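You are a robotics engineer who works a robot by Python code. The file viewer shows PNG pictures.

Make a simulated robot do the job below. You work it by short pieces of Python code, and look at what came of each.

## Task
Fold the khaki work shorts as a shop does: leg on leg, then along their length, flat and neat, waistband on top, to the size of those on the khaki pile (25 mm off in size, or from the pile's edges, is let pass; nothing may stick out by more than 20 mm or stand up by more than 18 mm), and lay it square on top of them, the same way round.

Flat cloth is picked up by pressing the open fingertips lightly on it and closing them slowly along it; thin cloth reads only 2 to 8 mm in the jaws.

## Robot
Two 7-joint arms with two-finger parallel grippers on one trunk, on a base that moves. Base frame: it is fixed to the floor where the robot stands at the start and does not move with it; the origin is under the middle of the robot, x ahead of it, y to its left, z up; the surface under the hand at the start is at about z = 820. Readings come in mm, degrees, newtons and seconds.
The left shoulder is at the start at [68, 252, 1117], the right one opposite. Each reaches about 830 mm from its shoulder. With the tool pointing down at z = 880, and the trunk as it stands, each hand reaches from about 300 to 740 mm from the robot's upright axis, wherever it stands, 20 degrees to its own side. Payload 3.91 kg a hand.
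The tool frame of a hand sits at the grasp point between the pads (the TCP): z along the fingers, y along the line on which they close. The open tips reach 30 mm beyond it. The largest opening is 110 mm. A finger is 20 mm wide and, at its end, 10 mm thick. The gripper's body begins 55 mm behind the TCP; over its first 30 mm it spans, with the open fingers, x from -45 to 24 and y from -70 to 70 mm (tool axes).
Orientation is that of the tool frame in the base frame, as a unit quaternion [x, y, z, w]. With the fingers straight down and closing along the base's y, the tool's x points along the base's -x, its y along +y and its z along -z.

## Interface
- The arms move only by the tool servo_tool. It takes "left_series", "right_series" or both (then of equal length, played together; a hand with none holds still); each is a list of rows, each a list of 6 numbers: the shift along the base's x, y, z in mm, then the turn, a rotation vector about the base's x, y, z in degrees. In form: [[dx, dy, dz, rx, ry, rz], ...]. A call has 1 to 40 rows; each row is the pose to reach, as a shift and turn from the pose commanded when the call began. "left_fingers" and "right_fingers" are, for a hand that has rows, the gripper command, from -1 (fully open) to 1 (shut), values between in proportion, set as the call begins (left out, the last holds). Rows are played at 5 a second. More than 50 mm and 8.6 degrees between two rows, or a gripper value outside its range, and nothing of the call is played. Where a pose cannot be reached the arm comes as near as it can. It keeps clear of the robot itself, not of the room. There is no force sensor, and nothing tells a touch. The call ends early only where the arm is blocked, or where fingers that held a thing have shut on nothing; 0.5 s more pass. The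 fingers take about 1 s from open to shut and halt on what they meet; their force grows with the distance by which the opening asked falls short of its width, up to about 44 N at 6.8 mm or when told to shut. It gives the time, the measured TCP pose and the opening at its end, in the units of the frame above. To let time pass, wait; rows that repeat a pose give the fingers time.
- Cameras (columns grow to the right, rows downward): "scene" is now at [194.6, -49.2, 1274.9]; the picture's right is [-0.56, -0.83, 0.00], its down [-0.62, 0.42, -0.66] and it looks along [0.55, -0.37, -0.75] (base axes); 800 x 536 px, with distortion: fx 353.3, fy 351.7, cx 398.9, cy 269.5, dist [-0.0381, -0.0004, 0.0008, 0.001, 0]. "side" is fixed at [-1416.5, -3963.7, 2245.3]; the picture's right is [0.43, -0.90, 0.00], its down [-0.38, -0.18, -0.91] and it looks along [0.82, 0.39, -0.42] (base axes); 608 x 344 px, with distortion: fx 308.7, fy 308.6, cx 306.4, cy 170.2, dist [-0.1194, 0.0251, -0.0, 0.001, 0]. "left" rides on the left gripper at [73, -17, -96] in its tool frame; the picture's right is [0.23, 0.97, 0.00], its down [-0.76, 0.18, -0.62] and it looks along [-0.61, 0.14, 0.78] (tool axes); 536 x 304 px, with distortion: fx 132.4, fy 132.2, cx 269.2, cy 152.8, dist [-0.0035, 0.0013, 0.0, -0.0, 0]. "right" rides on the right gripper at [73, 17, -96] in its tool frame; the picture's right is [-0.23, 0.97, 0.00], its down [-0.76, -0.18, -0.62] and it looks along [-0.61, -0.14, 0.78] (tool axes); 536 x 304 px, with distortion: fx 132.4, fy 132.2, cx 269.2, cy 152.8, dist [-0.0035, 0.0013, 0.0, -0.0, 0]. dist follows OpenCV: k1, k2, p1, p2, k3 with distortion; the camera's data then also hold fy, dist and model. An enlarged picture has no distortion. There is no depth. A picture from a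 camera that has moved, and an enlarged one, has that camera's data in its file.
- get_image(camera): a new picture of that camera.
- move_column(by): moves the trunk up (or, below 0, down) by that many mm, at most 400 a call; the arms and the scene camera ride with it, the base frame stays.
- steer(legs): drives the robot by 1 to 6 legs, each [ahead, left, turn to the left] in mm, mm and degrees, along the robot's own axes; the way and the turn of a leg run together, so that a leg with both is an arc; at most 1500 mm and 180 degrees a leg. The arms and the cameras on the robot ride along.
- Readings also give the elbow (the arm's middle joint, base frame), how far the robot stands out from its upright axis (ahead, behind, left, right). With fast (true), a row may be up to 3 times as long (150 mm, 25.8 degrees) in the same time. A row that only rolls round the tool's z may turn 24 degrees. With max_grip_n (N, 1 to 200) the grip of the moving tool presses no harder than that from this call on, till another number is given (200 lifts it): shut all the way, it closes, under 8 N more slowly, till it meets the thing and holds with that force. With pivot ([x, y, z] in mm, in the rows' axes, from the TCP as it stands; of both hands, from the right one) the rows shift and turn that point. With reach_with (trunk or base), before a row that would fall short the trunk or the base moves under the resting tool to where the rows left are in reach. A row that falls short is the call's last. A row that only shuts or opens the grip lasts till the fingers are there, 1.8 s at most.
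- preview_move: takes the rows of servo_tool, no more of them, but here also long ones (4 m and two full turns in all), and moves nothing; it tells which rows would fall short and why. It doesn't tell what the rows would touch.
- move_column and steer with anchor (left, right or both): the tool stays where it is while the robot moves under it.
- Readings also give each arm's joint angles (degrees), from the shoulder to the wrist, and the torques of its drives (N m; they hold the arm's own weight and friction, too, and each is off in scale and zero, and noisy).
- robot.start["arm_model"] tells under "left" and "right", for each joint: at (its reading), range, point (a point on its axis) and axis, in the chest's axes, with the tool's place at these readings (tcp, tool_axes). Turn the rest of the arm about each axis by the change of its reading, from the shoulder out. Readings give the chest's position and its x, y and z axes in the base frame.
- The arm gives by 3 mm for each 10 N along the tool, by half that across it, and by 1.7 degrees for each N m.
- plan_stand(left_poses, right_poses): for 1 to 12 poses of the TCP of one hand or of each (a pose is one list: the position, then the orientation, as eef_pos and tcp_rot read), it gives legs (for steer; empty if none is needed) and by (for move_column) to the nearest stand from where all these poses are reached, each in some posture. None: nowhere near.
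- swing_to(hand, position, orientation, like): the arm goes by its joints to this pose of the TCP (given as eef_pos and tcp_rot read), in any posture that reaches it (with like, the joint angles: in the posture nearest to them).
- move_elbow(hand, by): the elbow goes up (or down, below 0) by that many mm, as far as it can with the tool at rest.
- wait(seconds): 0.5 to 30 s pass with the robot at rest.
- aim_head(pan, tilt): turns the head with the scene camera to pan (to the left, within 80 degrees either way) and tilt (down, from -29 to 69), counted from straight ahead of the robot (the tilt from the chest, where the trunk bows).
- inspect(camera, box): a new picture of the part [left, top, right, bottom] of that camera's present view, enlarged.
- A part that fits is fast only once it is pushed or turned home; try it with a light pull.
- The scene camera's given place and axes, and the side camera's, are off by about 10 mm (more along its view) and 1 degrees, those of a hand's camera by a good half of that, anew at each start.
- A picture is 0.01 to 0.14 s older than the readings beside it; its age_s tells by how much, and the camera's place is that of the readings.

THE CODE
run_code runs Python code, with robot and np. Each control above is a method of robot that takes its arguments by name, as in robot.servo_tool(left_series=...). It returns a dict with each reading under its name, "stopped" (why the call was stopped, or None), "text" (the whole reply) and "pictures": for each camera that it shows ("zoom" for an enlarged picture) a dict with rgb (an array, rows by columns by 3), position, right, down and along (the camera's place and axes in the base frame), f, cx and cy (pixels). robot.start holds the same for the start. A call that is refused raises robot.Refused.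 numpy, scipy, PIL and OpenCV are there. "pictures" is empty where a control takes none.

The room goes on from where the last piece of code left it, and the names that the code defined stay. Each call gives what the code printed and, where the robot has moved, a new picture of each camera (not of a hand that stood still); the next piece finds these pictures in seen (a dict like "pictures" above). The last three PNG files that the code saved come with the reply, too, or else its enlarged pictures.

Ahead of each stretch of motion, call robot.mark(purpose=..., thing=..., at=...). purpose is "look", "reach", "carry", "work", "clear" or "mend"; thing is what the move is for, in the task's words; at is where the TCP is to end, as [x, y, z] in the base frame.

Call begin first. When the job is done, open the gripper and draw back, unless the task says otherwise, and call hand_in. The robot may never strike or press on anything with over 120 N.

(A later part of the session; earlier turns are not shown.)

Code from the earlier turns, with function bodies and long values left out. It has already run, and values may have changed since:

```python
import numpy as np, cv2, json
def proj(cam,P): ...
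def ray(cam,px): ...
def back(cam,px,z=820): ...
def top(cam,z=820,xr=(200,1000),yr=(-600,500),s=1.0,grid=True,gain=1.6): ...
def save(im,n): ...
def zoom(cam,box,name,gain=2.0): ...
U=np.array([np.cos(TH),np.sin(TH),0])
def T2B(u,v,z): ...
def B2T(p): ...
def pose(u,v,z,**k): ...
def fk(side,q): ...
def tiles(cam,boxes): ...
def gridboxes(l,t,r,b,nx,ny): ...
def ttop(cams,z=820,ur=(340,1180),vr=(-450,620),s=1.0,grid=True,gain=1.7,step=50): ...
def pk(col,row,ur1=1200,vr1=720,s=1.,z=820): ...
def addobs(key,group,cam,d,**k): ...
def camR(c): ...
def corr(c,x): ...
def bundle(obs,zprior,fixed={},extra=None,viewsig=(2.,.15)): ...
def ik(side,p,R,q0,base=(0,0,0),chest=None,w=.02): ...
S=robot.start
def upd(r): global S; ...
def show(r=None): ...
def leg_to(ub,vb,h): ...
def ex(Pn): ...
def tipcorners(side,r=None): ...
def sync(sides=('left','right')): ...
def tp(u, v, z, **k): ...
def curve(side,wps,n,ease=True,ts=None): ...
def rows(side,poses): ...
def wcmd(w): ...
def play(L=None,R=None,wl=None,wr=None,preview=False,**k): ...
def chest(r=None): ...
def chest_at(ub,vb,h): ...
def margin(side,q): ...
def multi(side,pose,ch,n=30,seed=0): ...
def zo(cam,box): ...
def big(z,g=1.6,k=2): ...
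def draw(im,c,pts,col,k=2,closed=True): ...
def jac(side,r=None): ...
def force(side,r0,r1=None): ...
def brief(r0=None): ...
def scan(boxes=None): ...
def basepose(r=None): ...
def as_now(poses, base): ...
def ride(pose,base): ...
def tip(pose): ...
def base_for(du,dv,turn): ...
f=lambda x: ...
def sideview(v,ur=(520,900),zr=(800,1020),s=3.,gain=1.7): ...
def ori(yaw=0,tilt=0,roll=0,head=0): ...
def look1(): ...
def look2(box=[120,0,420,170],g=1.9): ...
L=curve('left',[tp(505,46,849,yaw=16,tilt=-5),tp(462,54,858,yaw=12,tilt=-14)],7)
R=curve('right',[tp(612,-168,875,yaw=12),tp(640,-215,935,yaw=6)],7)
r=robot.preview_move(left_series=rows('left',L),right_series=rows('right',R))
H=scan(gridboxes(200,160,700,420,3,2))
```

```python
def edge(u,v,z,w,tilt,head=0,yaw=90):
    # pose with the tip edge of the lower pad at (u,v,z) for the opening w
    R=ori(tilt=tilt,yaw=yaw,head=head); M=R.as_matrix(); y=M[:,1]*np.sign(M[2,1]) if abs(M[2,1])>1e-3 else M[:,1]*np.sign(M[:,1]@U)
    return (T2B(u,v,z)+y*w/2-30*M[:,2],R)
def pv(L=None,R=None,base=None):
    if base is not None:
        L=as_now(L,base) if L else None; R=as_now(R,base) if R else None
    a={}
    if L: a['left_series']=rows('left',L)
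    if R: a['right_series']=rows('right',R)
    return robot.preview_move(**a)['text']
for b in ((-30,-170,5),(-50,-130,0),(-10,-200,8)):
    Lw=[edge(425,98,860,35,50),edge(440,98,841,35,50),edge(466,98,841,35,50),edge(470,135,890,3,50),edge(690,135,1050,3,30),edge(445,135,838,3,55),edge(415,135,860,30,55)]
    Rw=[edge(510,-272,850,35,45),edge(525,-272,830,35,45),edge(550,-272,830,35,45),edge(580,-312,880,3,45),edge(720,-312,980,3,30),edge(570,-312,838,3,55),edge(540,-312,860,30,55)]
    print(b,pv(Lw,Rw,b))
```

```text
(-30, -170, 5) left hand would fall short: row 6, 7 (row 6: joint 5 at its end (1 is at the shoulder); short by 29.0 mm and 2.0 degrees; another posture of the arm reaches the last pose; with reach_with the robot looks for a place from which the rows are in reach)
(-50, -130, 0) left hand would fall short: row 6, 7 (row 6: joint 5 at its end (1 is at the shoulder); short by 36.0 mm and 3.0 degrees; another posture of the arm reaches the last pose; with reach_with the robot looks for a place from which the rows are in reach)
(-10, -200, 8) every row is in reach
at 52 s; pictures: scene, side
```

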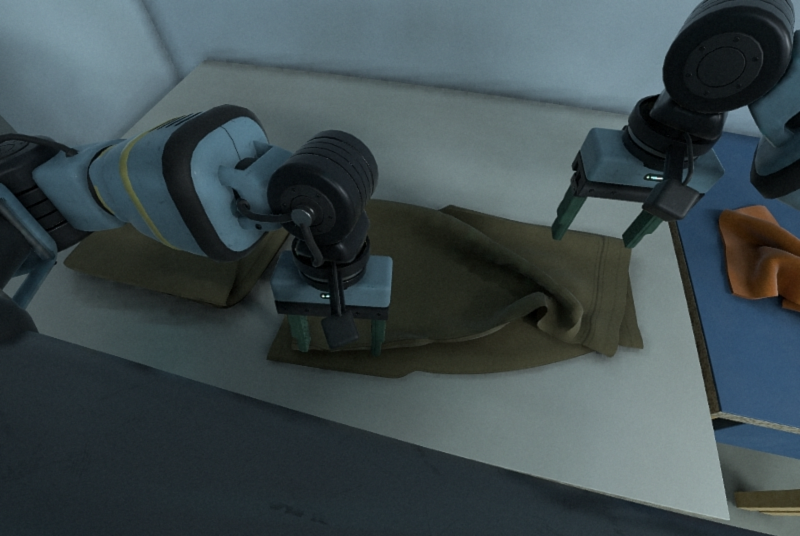

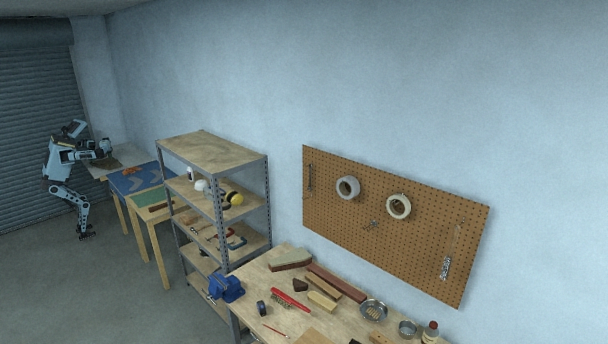

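```python
robot.mark(purpose='mend',thing='khaki work shorts: take the upper leg by its two outer corners to draw out the pleat',at=list(map(float,edge(466,100,841,30,50)[0])))
upd(robot.steer(legs=[leg_to(-10,-200,8)])); show(); sync()
L=curve('left',[tp(370,50,885,tilt=25,yaw=55),edge(428,100,852,32,50)],14)
R=curve('right',[tp(490,-280,900,tilt=25,yaw=55),edge(515,-268,842,32,46)],14)
t=pv(L,R); print(t)
def look3(box=[190,50,350,170],g=1.9):
    save(big(zo('side',[84,145,128,178]),1.6),'a.png')
    H=scan(gridboxes(160,80,640,340,3,2)); save(ttop(H,z=836,ur=(380,800),vr=(-380,220),s=2,gain=2.0),'b.png')
    save(np.vstack([big(zo(s,box),g,k=1.5) for s in ('left','right')]),'c.png')
if t.startswith('every'):
    play(L,R,wl=32,wr=32); show(); look3()
```

```text
t 54.0 stopped None base [ -10.9 -203.3] 7.8 chest [  36.5 -192.5 1127.5] bow 28.4
left tcp [300.9 -26.1 887.6] tip [293.8 -27.1 858.5] zax [-0.24 -0.03 -0.97] yax [-0.34  0.94  0.05] w 75.1 q [ 99.  38. -78. 127. -88.  99. -78.] tau [14.27, 1.69, 6.6, 1.99, 0.44, 0.22, 0.06]
right tcp [ 508.9 -266.9  965.2] tip [ 508.9 -266.8  935.2] zax [ 0.  0. -1.] yax [-0.25  0.97  0.  ] w 74.5 q [ 114.   33.  -77.  101.   88. -100.   61.] tau [24.79, 0.75, 12.52, 0.55, 0.05, 0.12, 0.02]
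every row is in reach
t 57.2 stopped None base [ -11.1 -203.5] 7.8 chest [  36.9 -192.5 1126.6] bow 28.5
left tcp [415.1 100.1 883.4] tip [438.1 100.1 864.2] zax [ 0.77 -0.   -0.64] yax [-0.64  0.   -0.77] w 31.9 q [  79.   65.  -73.  140. -162.   70.  -17.] tau [9.5, 6.02, 6.26, 3.45, -0.72, 0.04, 0.07]
right tcp [ 504.6 -267.7  874. ] tip [ 526.2 -267.7  853.1] zax [ 0.72  0.   -0.7 ] yax [-0.7  -0.   -0.72] w 32.1 q [ 114.   35. -107.  126.   30.  -89.   17.] tau [21.52, 0.87, 11.54, 1.57, -0.4, -0.24, 0.01]
at 57 s; pictures: scene, right, left, side, a.png, b.png, c.png
```

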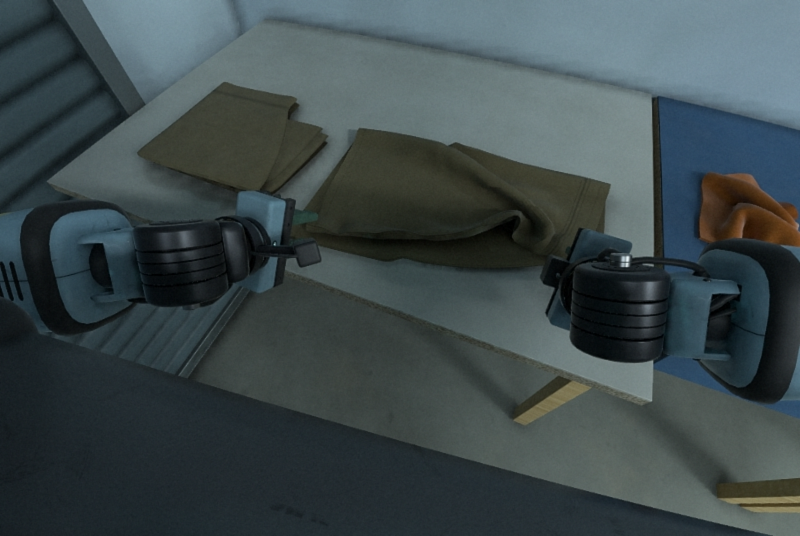

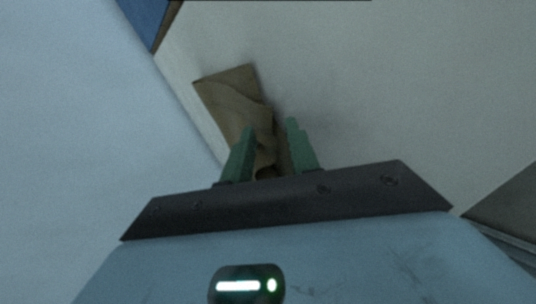

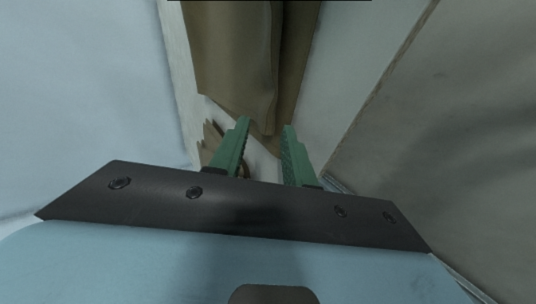

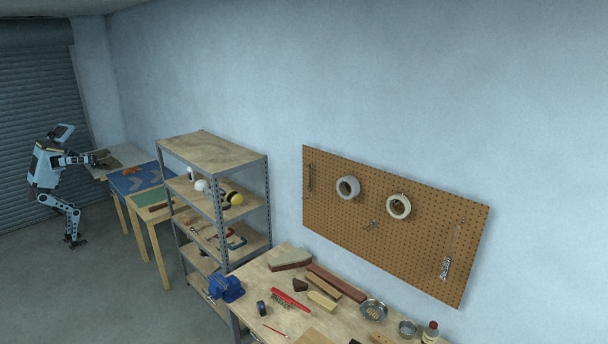

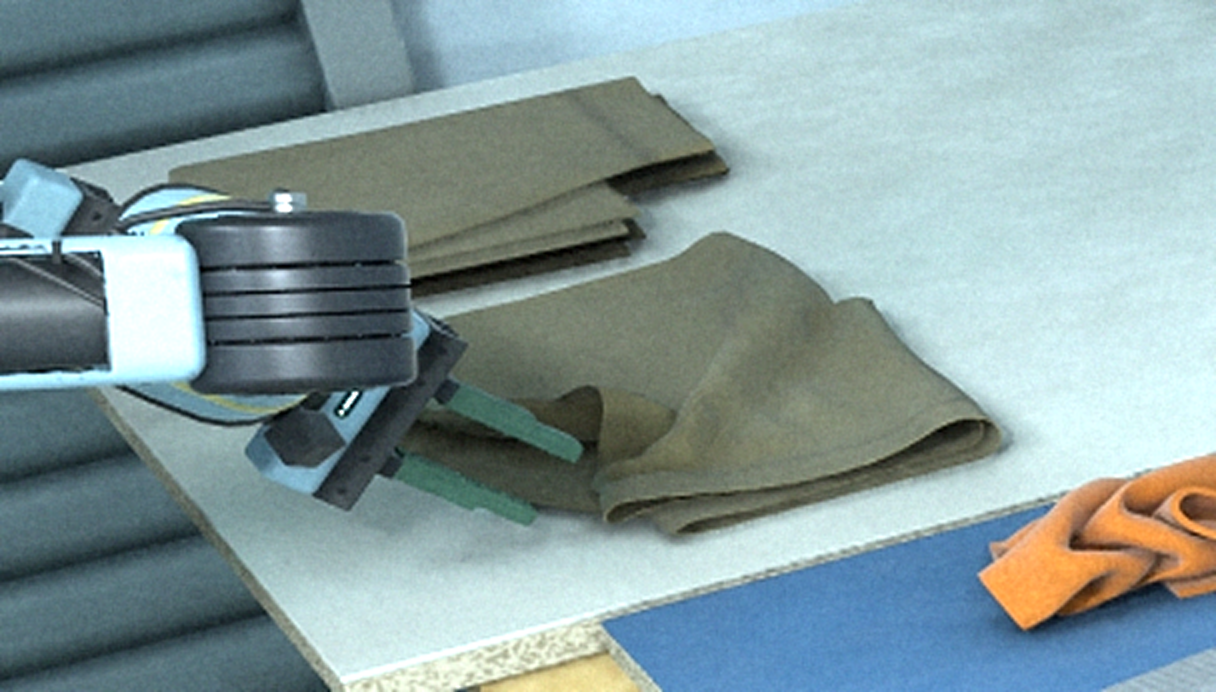

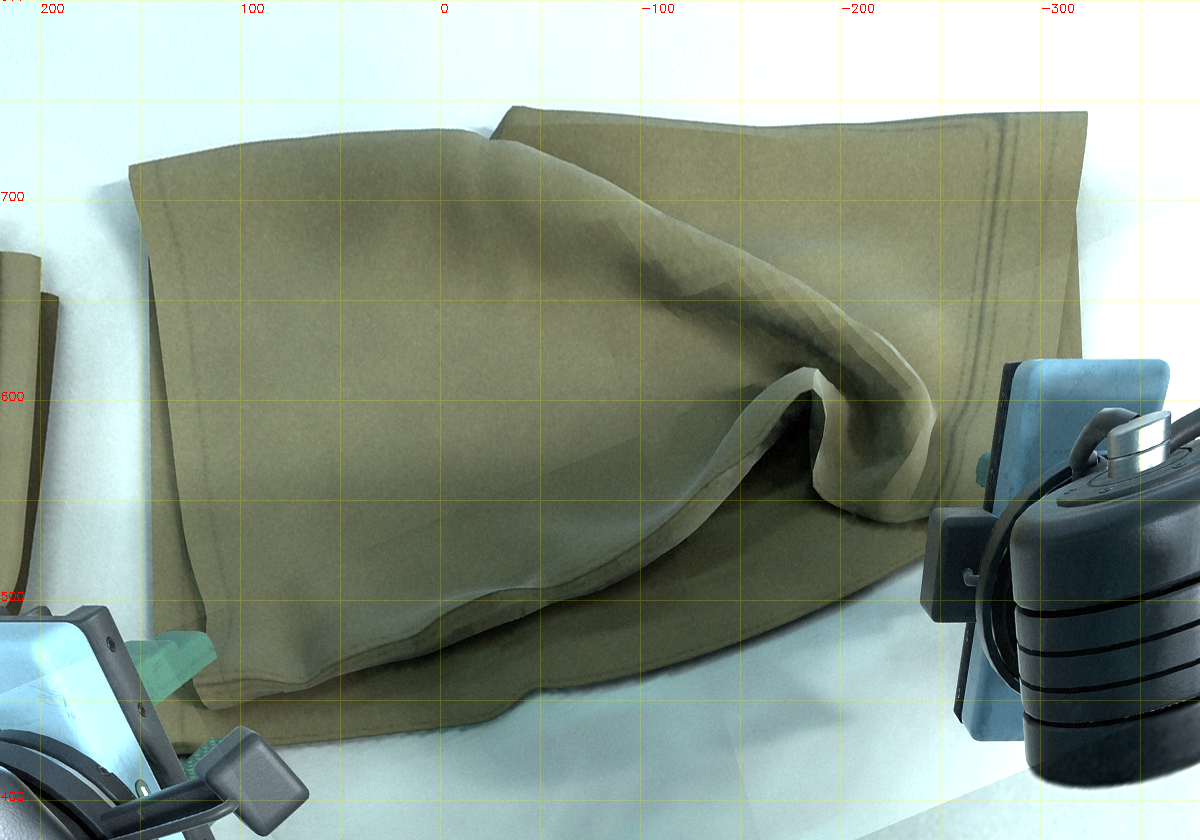

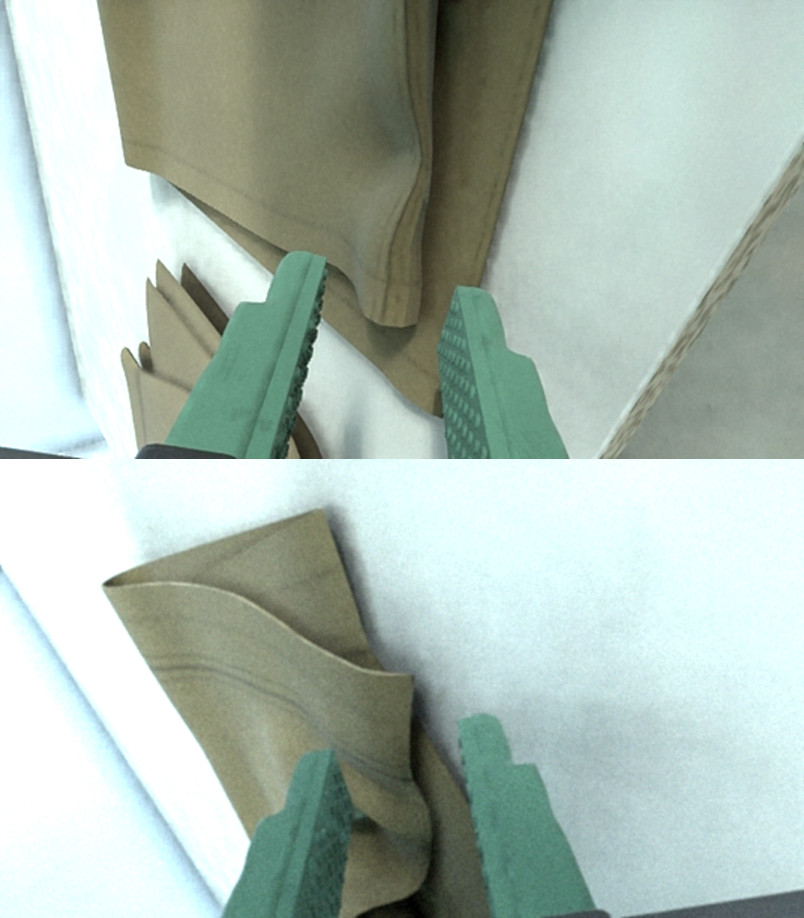

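```python
L=curve('left',[edge(474,102,872,-38,25),edge(480,102,858,-38,7),edge(480,102,840,-38,7)],9)
R=curve('right',[edge(562,-269,868,-40,25),edge(570,-269,856,-40,7),edge(570,-269,838,-40,7)],9)
t=pv(L,R); print(t)
if t.startswith('every'):
    play(L,R,wl=38,wr=40); show()
    save(sideview(-270,ur=(470,660),zr=(810,900),s=6),'a.png'); save(sideview(102,ur=(380,570),zr=(810,900),s=6),'b.png')
    save(np.vstack([big(zo(s,[210,80,330,160]),1.9,k=1.8) for s in ('left','right')]),'c.png')
```

```text
every row is in reach
t 60.1 stopped None base [ -11.1 -203.5] 7.9 chest [  36.6 -192.5 1127.1] bow 28.4
left tcp [457.8 103.6 867.2] tip [461.5 103.7 837.4] zax [ 0.13  0.   -0.99] yax [-0.99  0.   -0.13] w 37.8 q [  95.   48.  -71.  109. -110.   92.  -41.] tau [16.32, 3.72, 7.57, 1.9, 0.17, -0.01, -0.05]
right tcp [ 546.6 -268.8  865.5] tip [ 550.4 -268.8  835.7] zax [ 0.13 -0.   -0.99] yax [-0.99 -0.   -0.13] w 40.0 q [115.  32. -96.  97.  79. -81. -16.] tau [26.27, 0.37, 12.57, 0.6, -0.13, 0.09, 0.03]
at 60 s; pictures: scene, right, left, side, a.png, b.png, c.png
```

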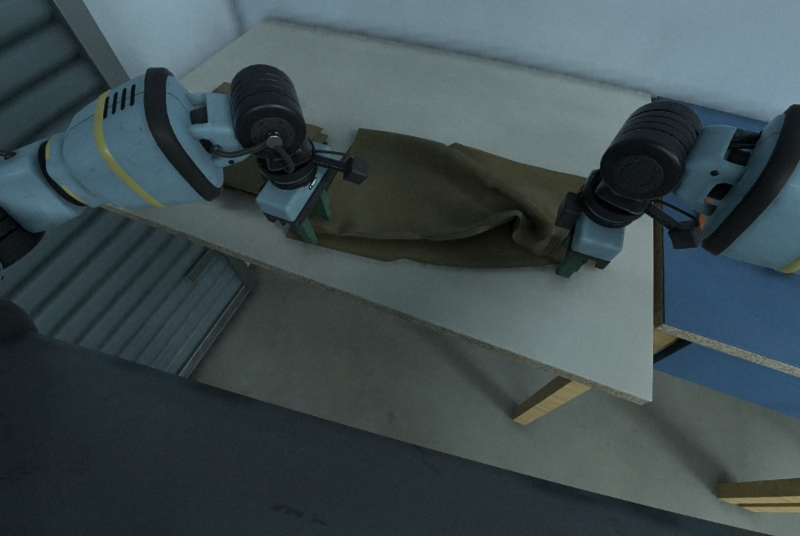

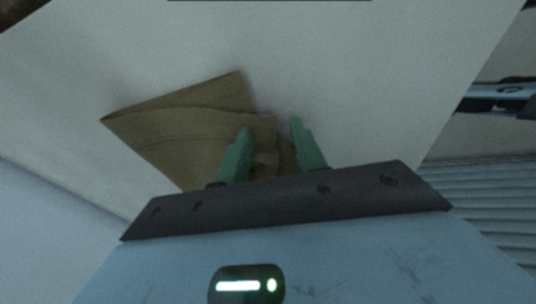

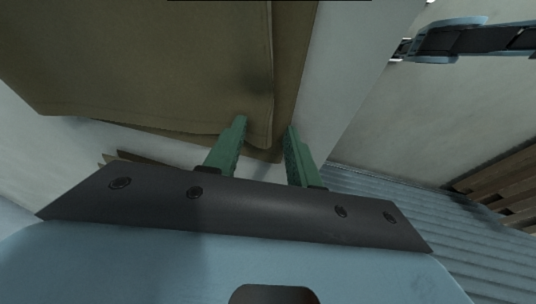

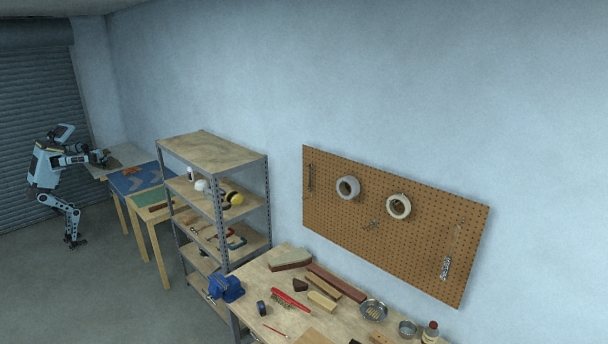

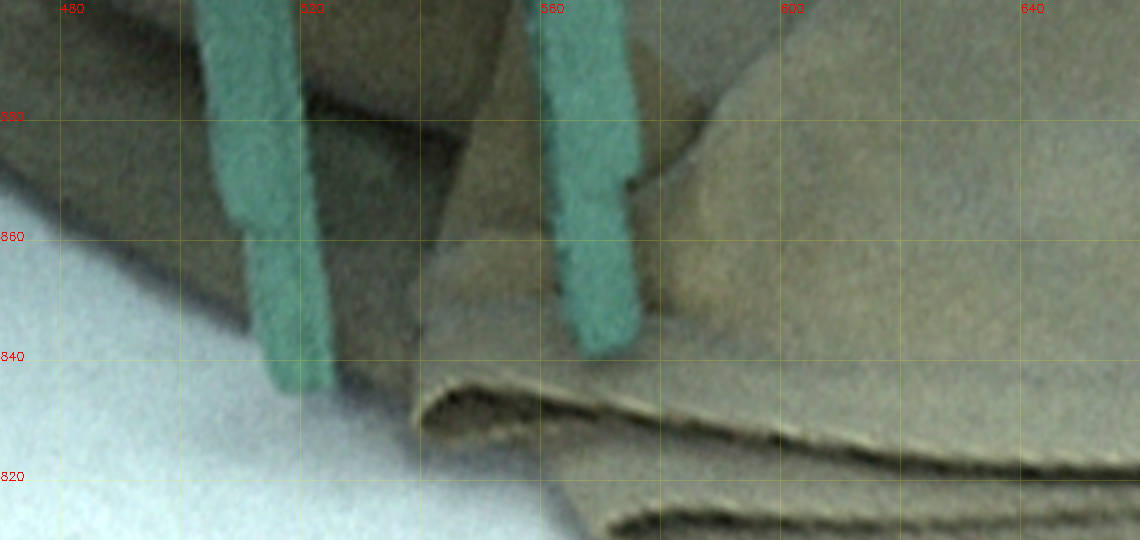

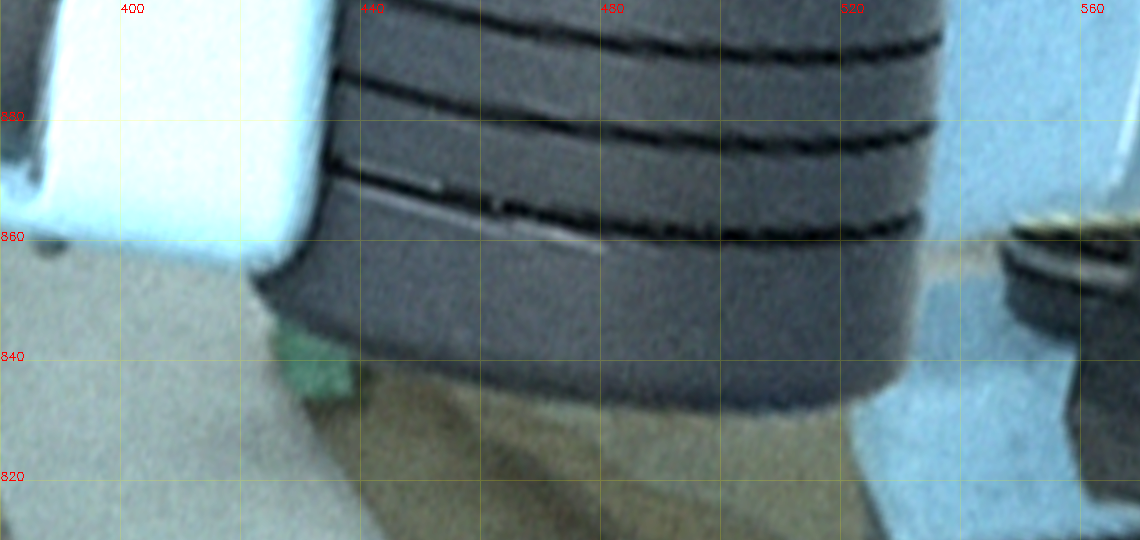

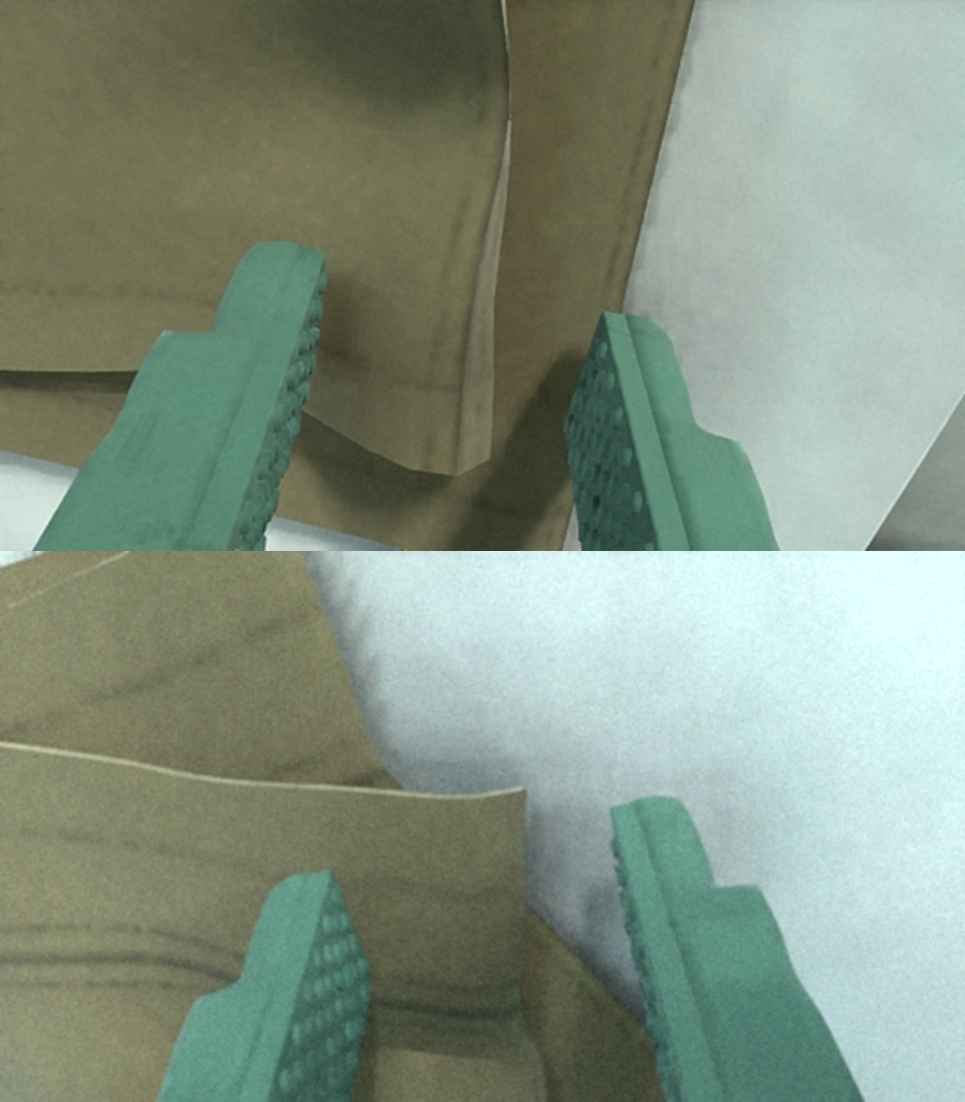

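```python
play([edge(480,102,837,-38,7)]*2,[edge(570,-275,835,-40,10),edge(570,-275,831.5,-40,12)]); brief(); ref=S
play([edge(474,102,835.3,-25,7)],[edge(557,-275,831,-26,12)],wl=25,wr=26); brief(ref)
play([edge(469,102,834,-14,7)],[edge(546,-275,830.5,-14,12)],wl=14,wr=14); brief(ref)
save(sideview(-280,ur=(470,660),zr=(810,900),s=6),'a.png')
save(np.vstack([big(zo(s,[210,80,330,160]),1.9,k=1.8) for s in ('left','right')]),'c.png')
```

```text
l tipz 834.7 err [ 0.4  1.9 -0.5] w 37.8 tau [15.88, 3.19, 7.2, 2.2] | r tipz 827.3 err [-0.2  0.3  0.6] w 40.0 tau [24.52, 0.48, 11.46, 0.32] chest z 1127.2
l tipz 833.8 err [ 0.4  0.7 -0.7] w 24.8 tau [15.98, 3.66, 7.26, 2.41] F [ 1.1 -0.6 -0.8] | r tipz 828.3 err [ 0.2  0.  -0.1] w 25.9 tau [24.1, 0.5, 12.38, -0.2] F [-1.5 -0.9  0.7] chest z 1127.1
l tipz 833.1 err [-0.2  0.6  0.1] w 13.8 tau [16.1, 3.26, 7.38, 2.21] F [ 0.1 -0.1 -0.5] | r tipz 829.0 err [0.4 0.5 0.4] w 13.8 tau [24.37, 0.65, 12.4, 0.5] F [ 0.3 -0.2 -0.8] chest z 1127.1
at 63 s; pictures: scene, right, left, side, a.png, c.png
```

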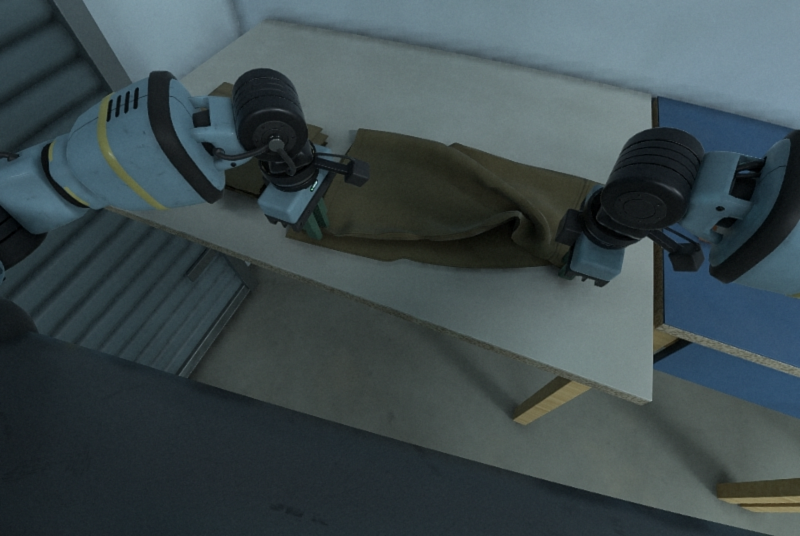

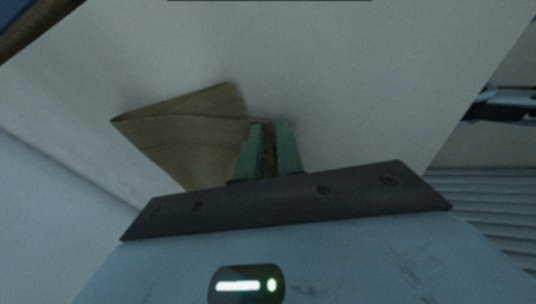

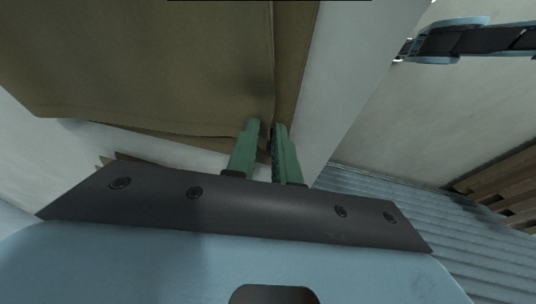

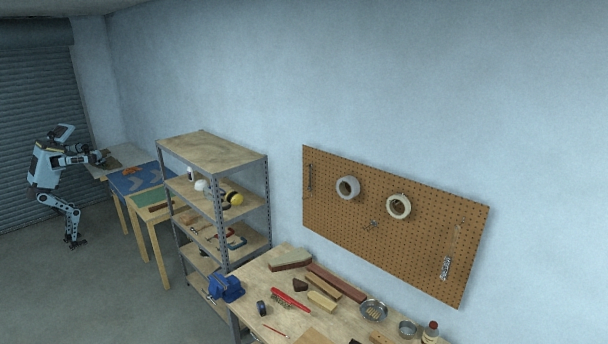

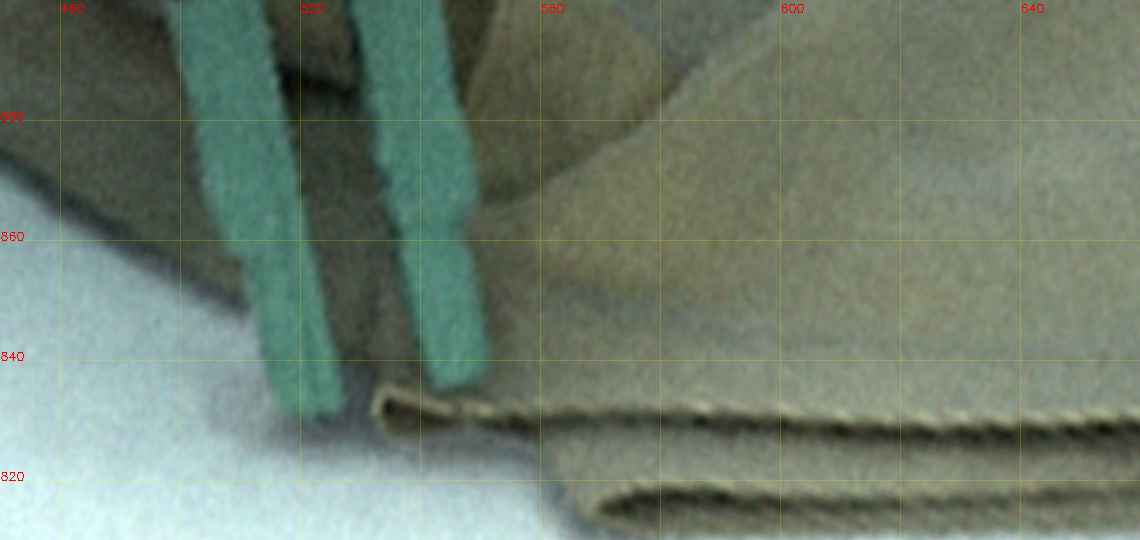

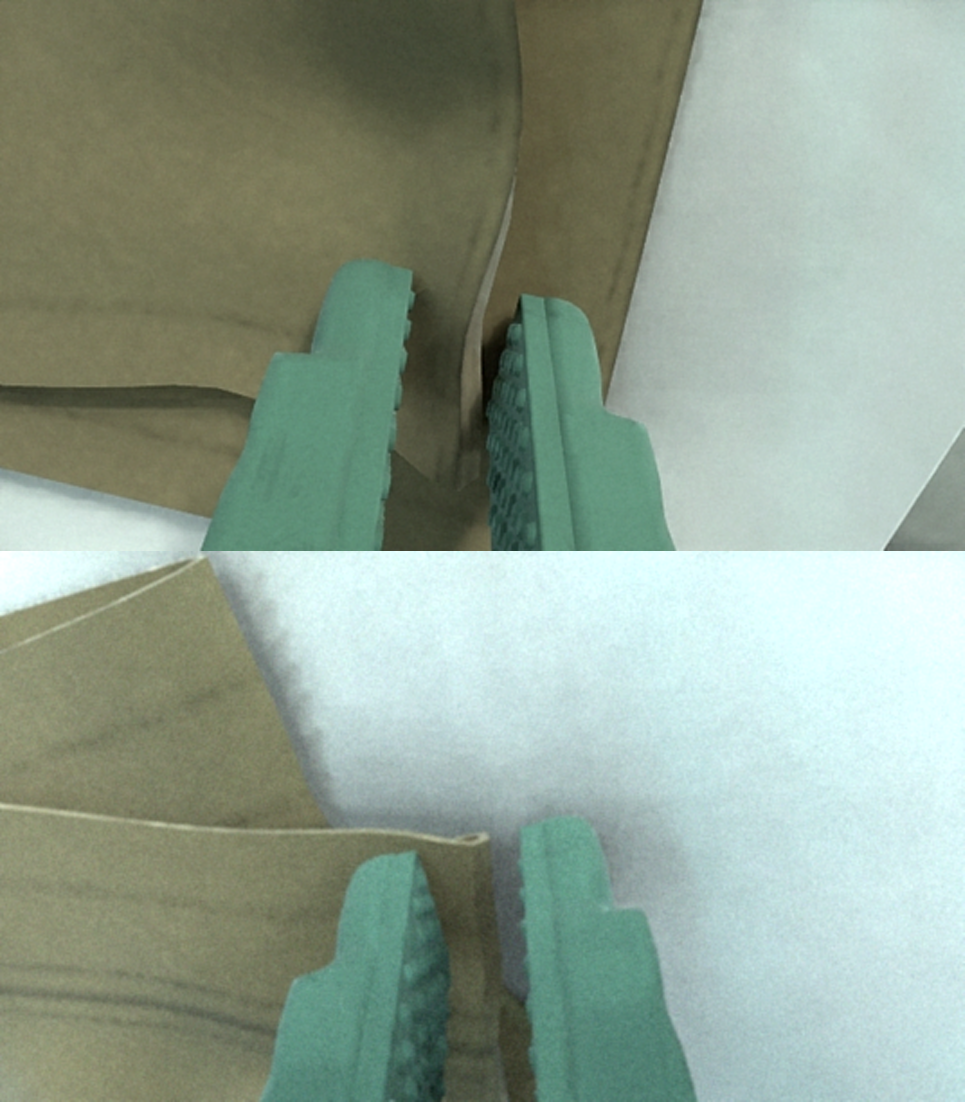

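```python
R=[edge(549,-278,837,-22,9),edge(556,-281,836,-30,7),edge(556,-281,827,-30,7)]
play([edge(464,102,833.5,-4,7)]*3,R,wl=0,wr=30); brief(ref)
play(None,[edge(556,-281,824,-30,7)]); brief(ref)
save(sideview(-290,ur=(470,660),zr=(810,900),s=6),'a.png')
save(np.vstack([big(zo(s,[210,80,330,160]),1.9,k=1.8) for s in ('left','right')]),'c.png')
```

```text
l tipz 833.3 err [-0.1  0.7 -0.1] w 2.2 tau [16.66, 3.33, 7.28, 2.3] F [ 0.3 -0.3 -1.4] | r tipz 825.2 err [-0.4  0.8  0.5] w 30.0 tau [24.01, 0.83, 11.81, 0.51] F [0.3 0.2 0.2] chest z 1128.2
l tipz 833.3 err [-0.3  0.6  0.2] w 2.2 tau [16.05, 3.64, 7.1, 2.23] F [ 0.6 -0.7 -0.5] | r tipz 822.2 err [-0.1  0.6  2.6] w 30.0 tau [20.95, 0.18, 10.42, 0.0] F [-1.4 -1.8  7.2] chest z 1128.3
at 64 s; pictures: scene, right, left, side, a.png, c.png
```

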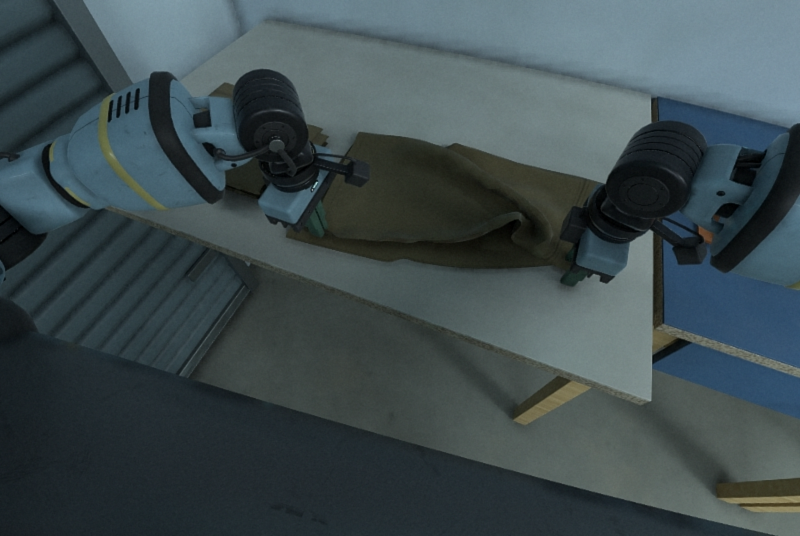

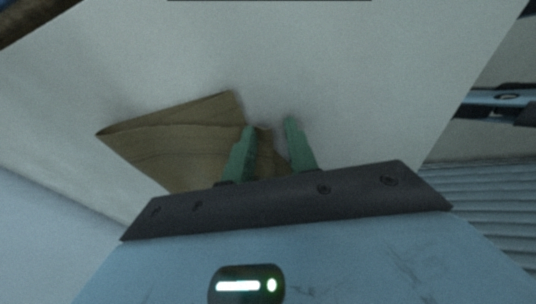

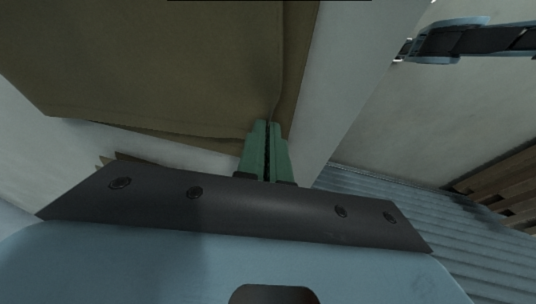

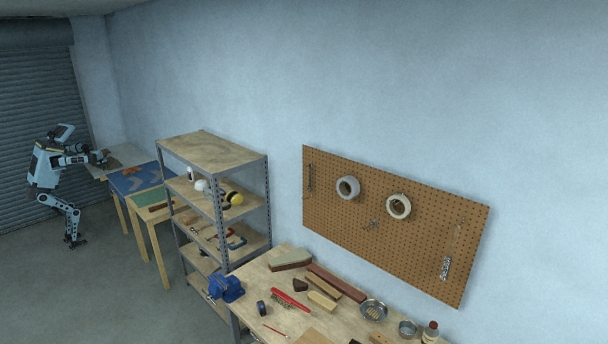

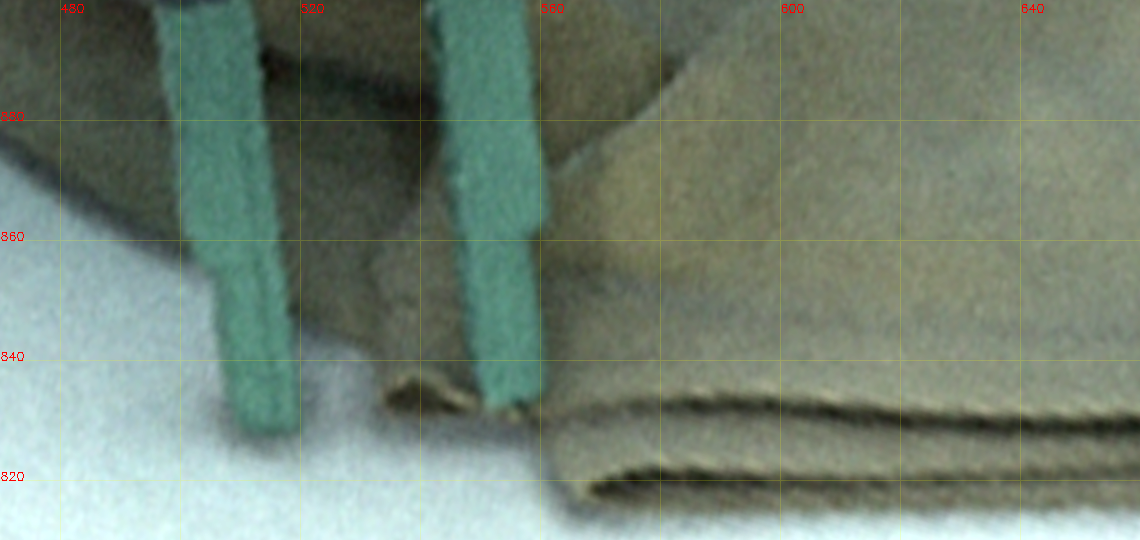

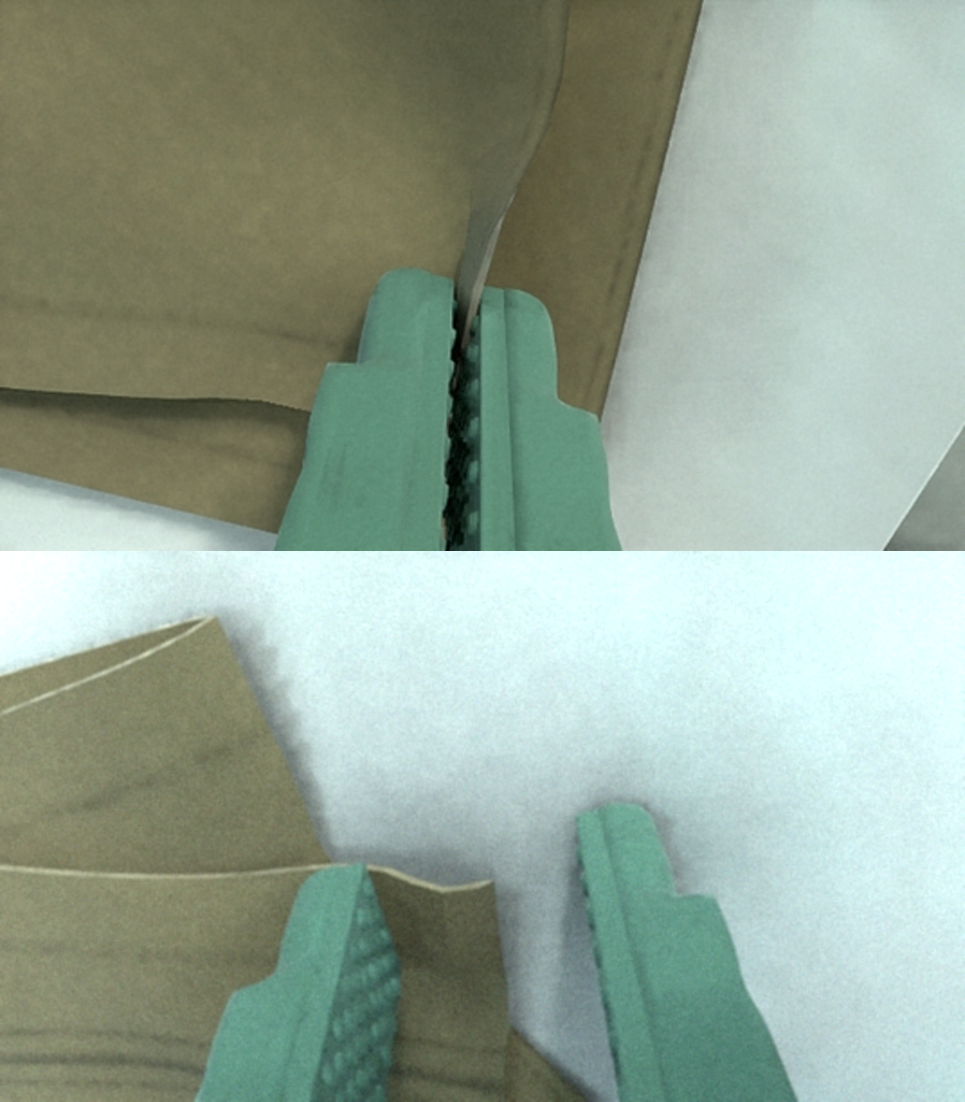

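```python
play(None,[edge(555,-281,825.6,-22,10),edge(554,-281,825.6,-13,14)],wr=13); brief(ref)
a=sideview(-290,ur=(490,620),zr=(815,870),s=8); c1=big(zo('right',[225,95,315,155]),1.9,k=1.8)
save(a,'a.png'); save(c1,'c.png')
```

```text
l tipz 833.3 err [-0.6  0.8  0.2] w 2.2 tau [15.55, 4.05, 7.01, 1.93] F [ 0.3 -1.4  0.5] | r tipz 824.0 err [-2.   0.5  1.7] w 13.5 tau [23.68, 0.67, 11.29, -1.52] F [-6.  -1.7  4.8] chest z 1128.5
at 65 s; pictures: scene, right, side, a.png, c.png
```

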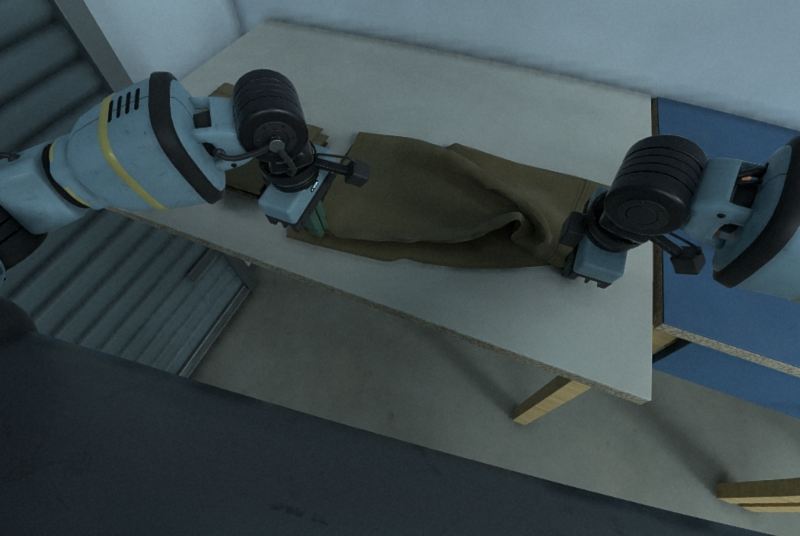

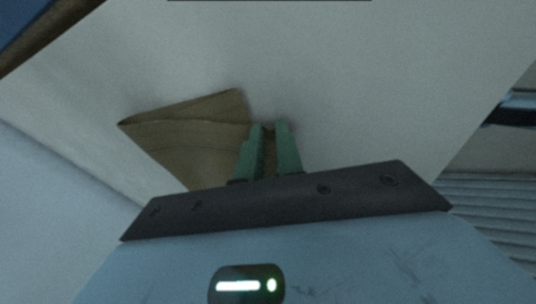

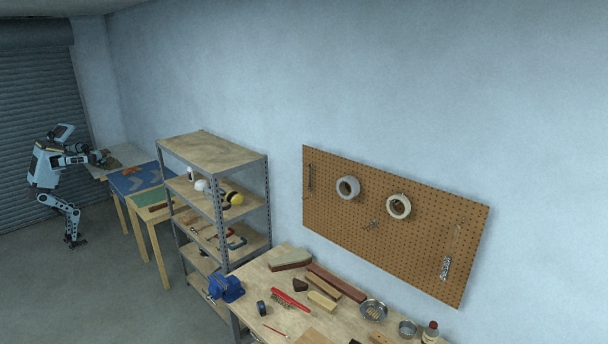

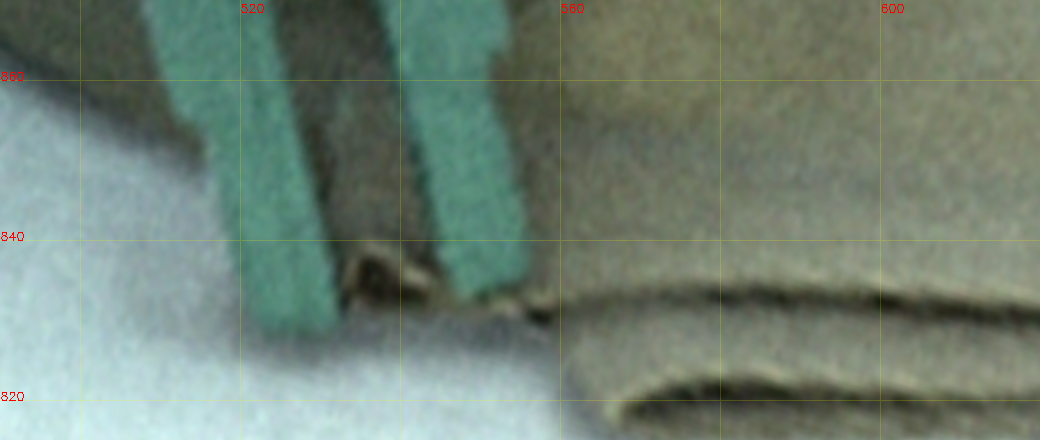

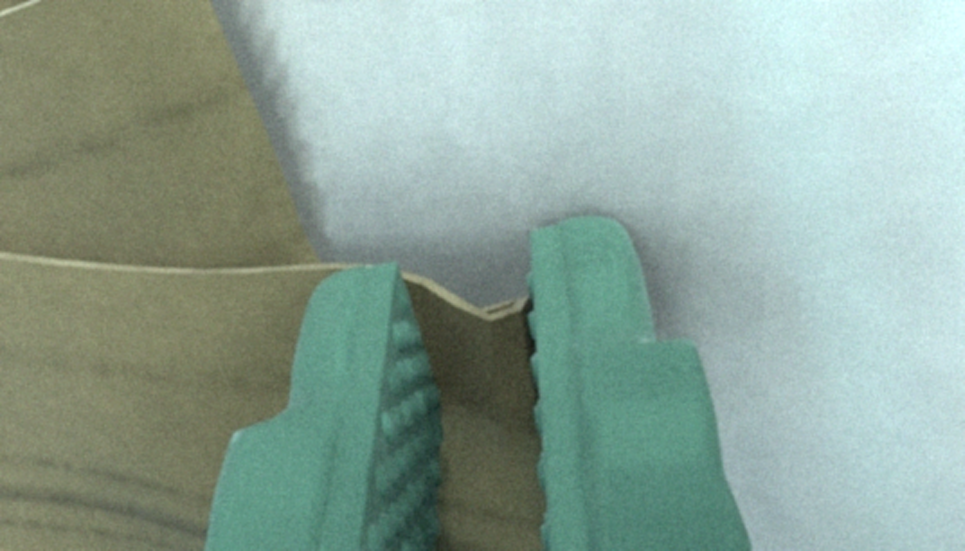

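```python
play(None,[edge(551,-281,825.4,-3,14)]*2,wr=0); brief(ref)
save(sideview(-290,ur=(490,620),zr=(815,870),s=8),'d.png')
if S['right_width']>1:
    L=curve('left',[tp(470,106,860,yaw=90,tilt=20)],4); R=curve('right',[tp(560,-286,858,yaw=90,tilt=22)],4)
    play(L,R); show()
    save(sideview(-290,ur=(470,790),zr=(810,910),s=3.6),'a.png')
    H=scan(gridboxes(160,80,640,340,3,2)); save(ttop(H,z=836,ur=(380,800),vr=(-380,220),s=2,gain=2.0),'b.png')
    save(np.vstack([big(zo(s,[170,30,370,170]),1.9,k=1.5) for s in ('left','right')]),'c.png')
```

```text
l tipz 833.3 err [-0.2  1.  -0.4] w 2.2 tau [16.07, 3.54, 7.27, 1.98] F [-0.1 -0.7 -0.2] | r tipz 825.0 err [-0.2  0.2  1.1] w 4.1 tau [22.87, 0.19, 11.12, -0.11] F [-1.9 -1.6  4. ] chest z 1128.4
t 67.9 stopped None base [ -11.1 -203.6] 7.9 chest [  36.6 -192.6 1128.2] bow 28.3
left tcp [460.6 107.1 887.9] tip [470.9 107.1 859.7] zax [ 0.34 -0.   -0.94] yax [-0.94  0.   -0.34] w 2.2 q [  93.   53.  -69.  118. -119.   85.  -37.] tau [14.41, 4.15, 7.66, 2.2, -0.17, -0.22, -0.02]
right tcp [ 548.8 -286.3  885.5] tip [ 560.  -286.2  857.7] zax [ 0.37  0.   -0.93] yax [-0.93  0.   -0.37] w 2.4 q [117.  38. -98. 109.  64. -78.  -7.] tau [23.46, 0.13, 12.6, -0.45, -0.28, 0.08, -0.01]
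at 68 s; pictures: scene, right, left, side, a.png, b.png, c.png
```

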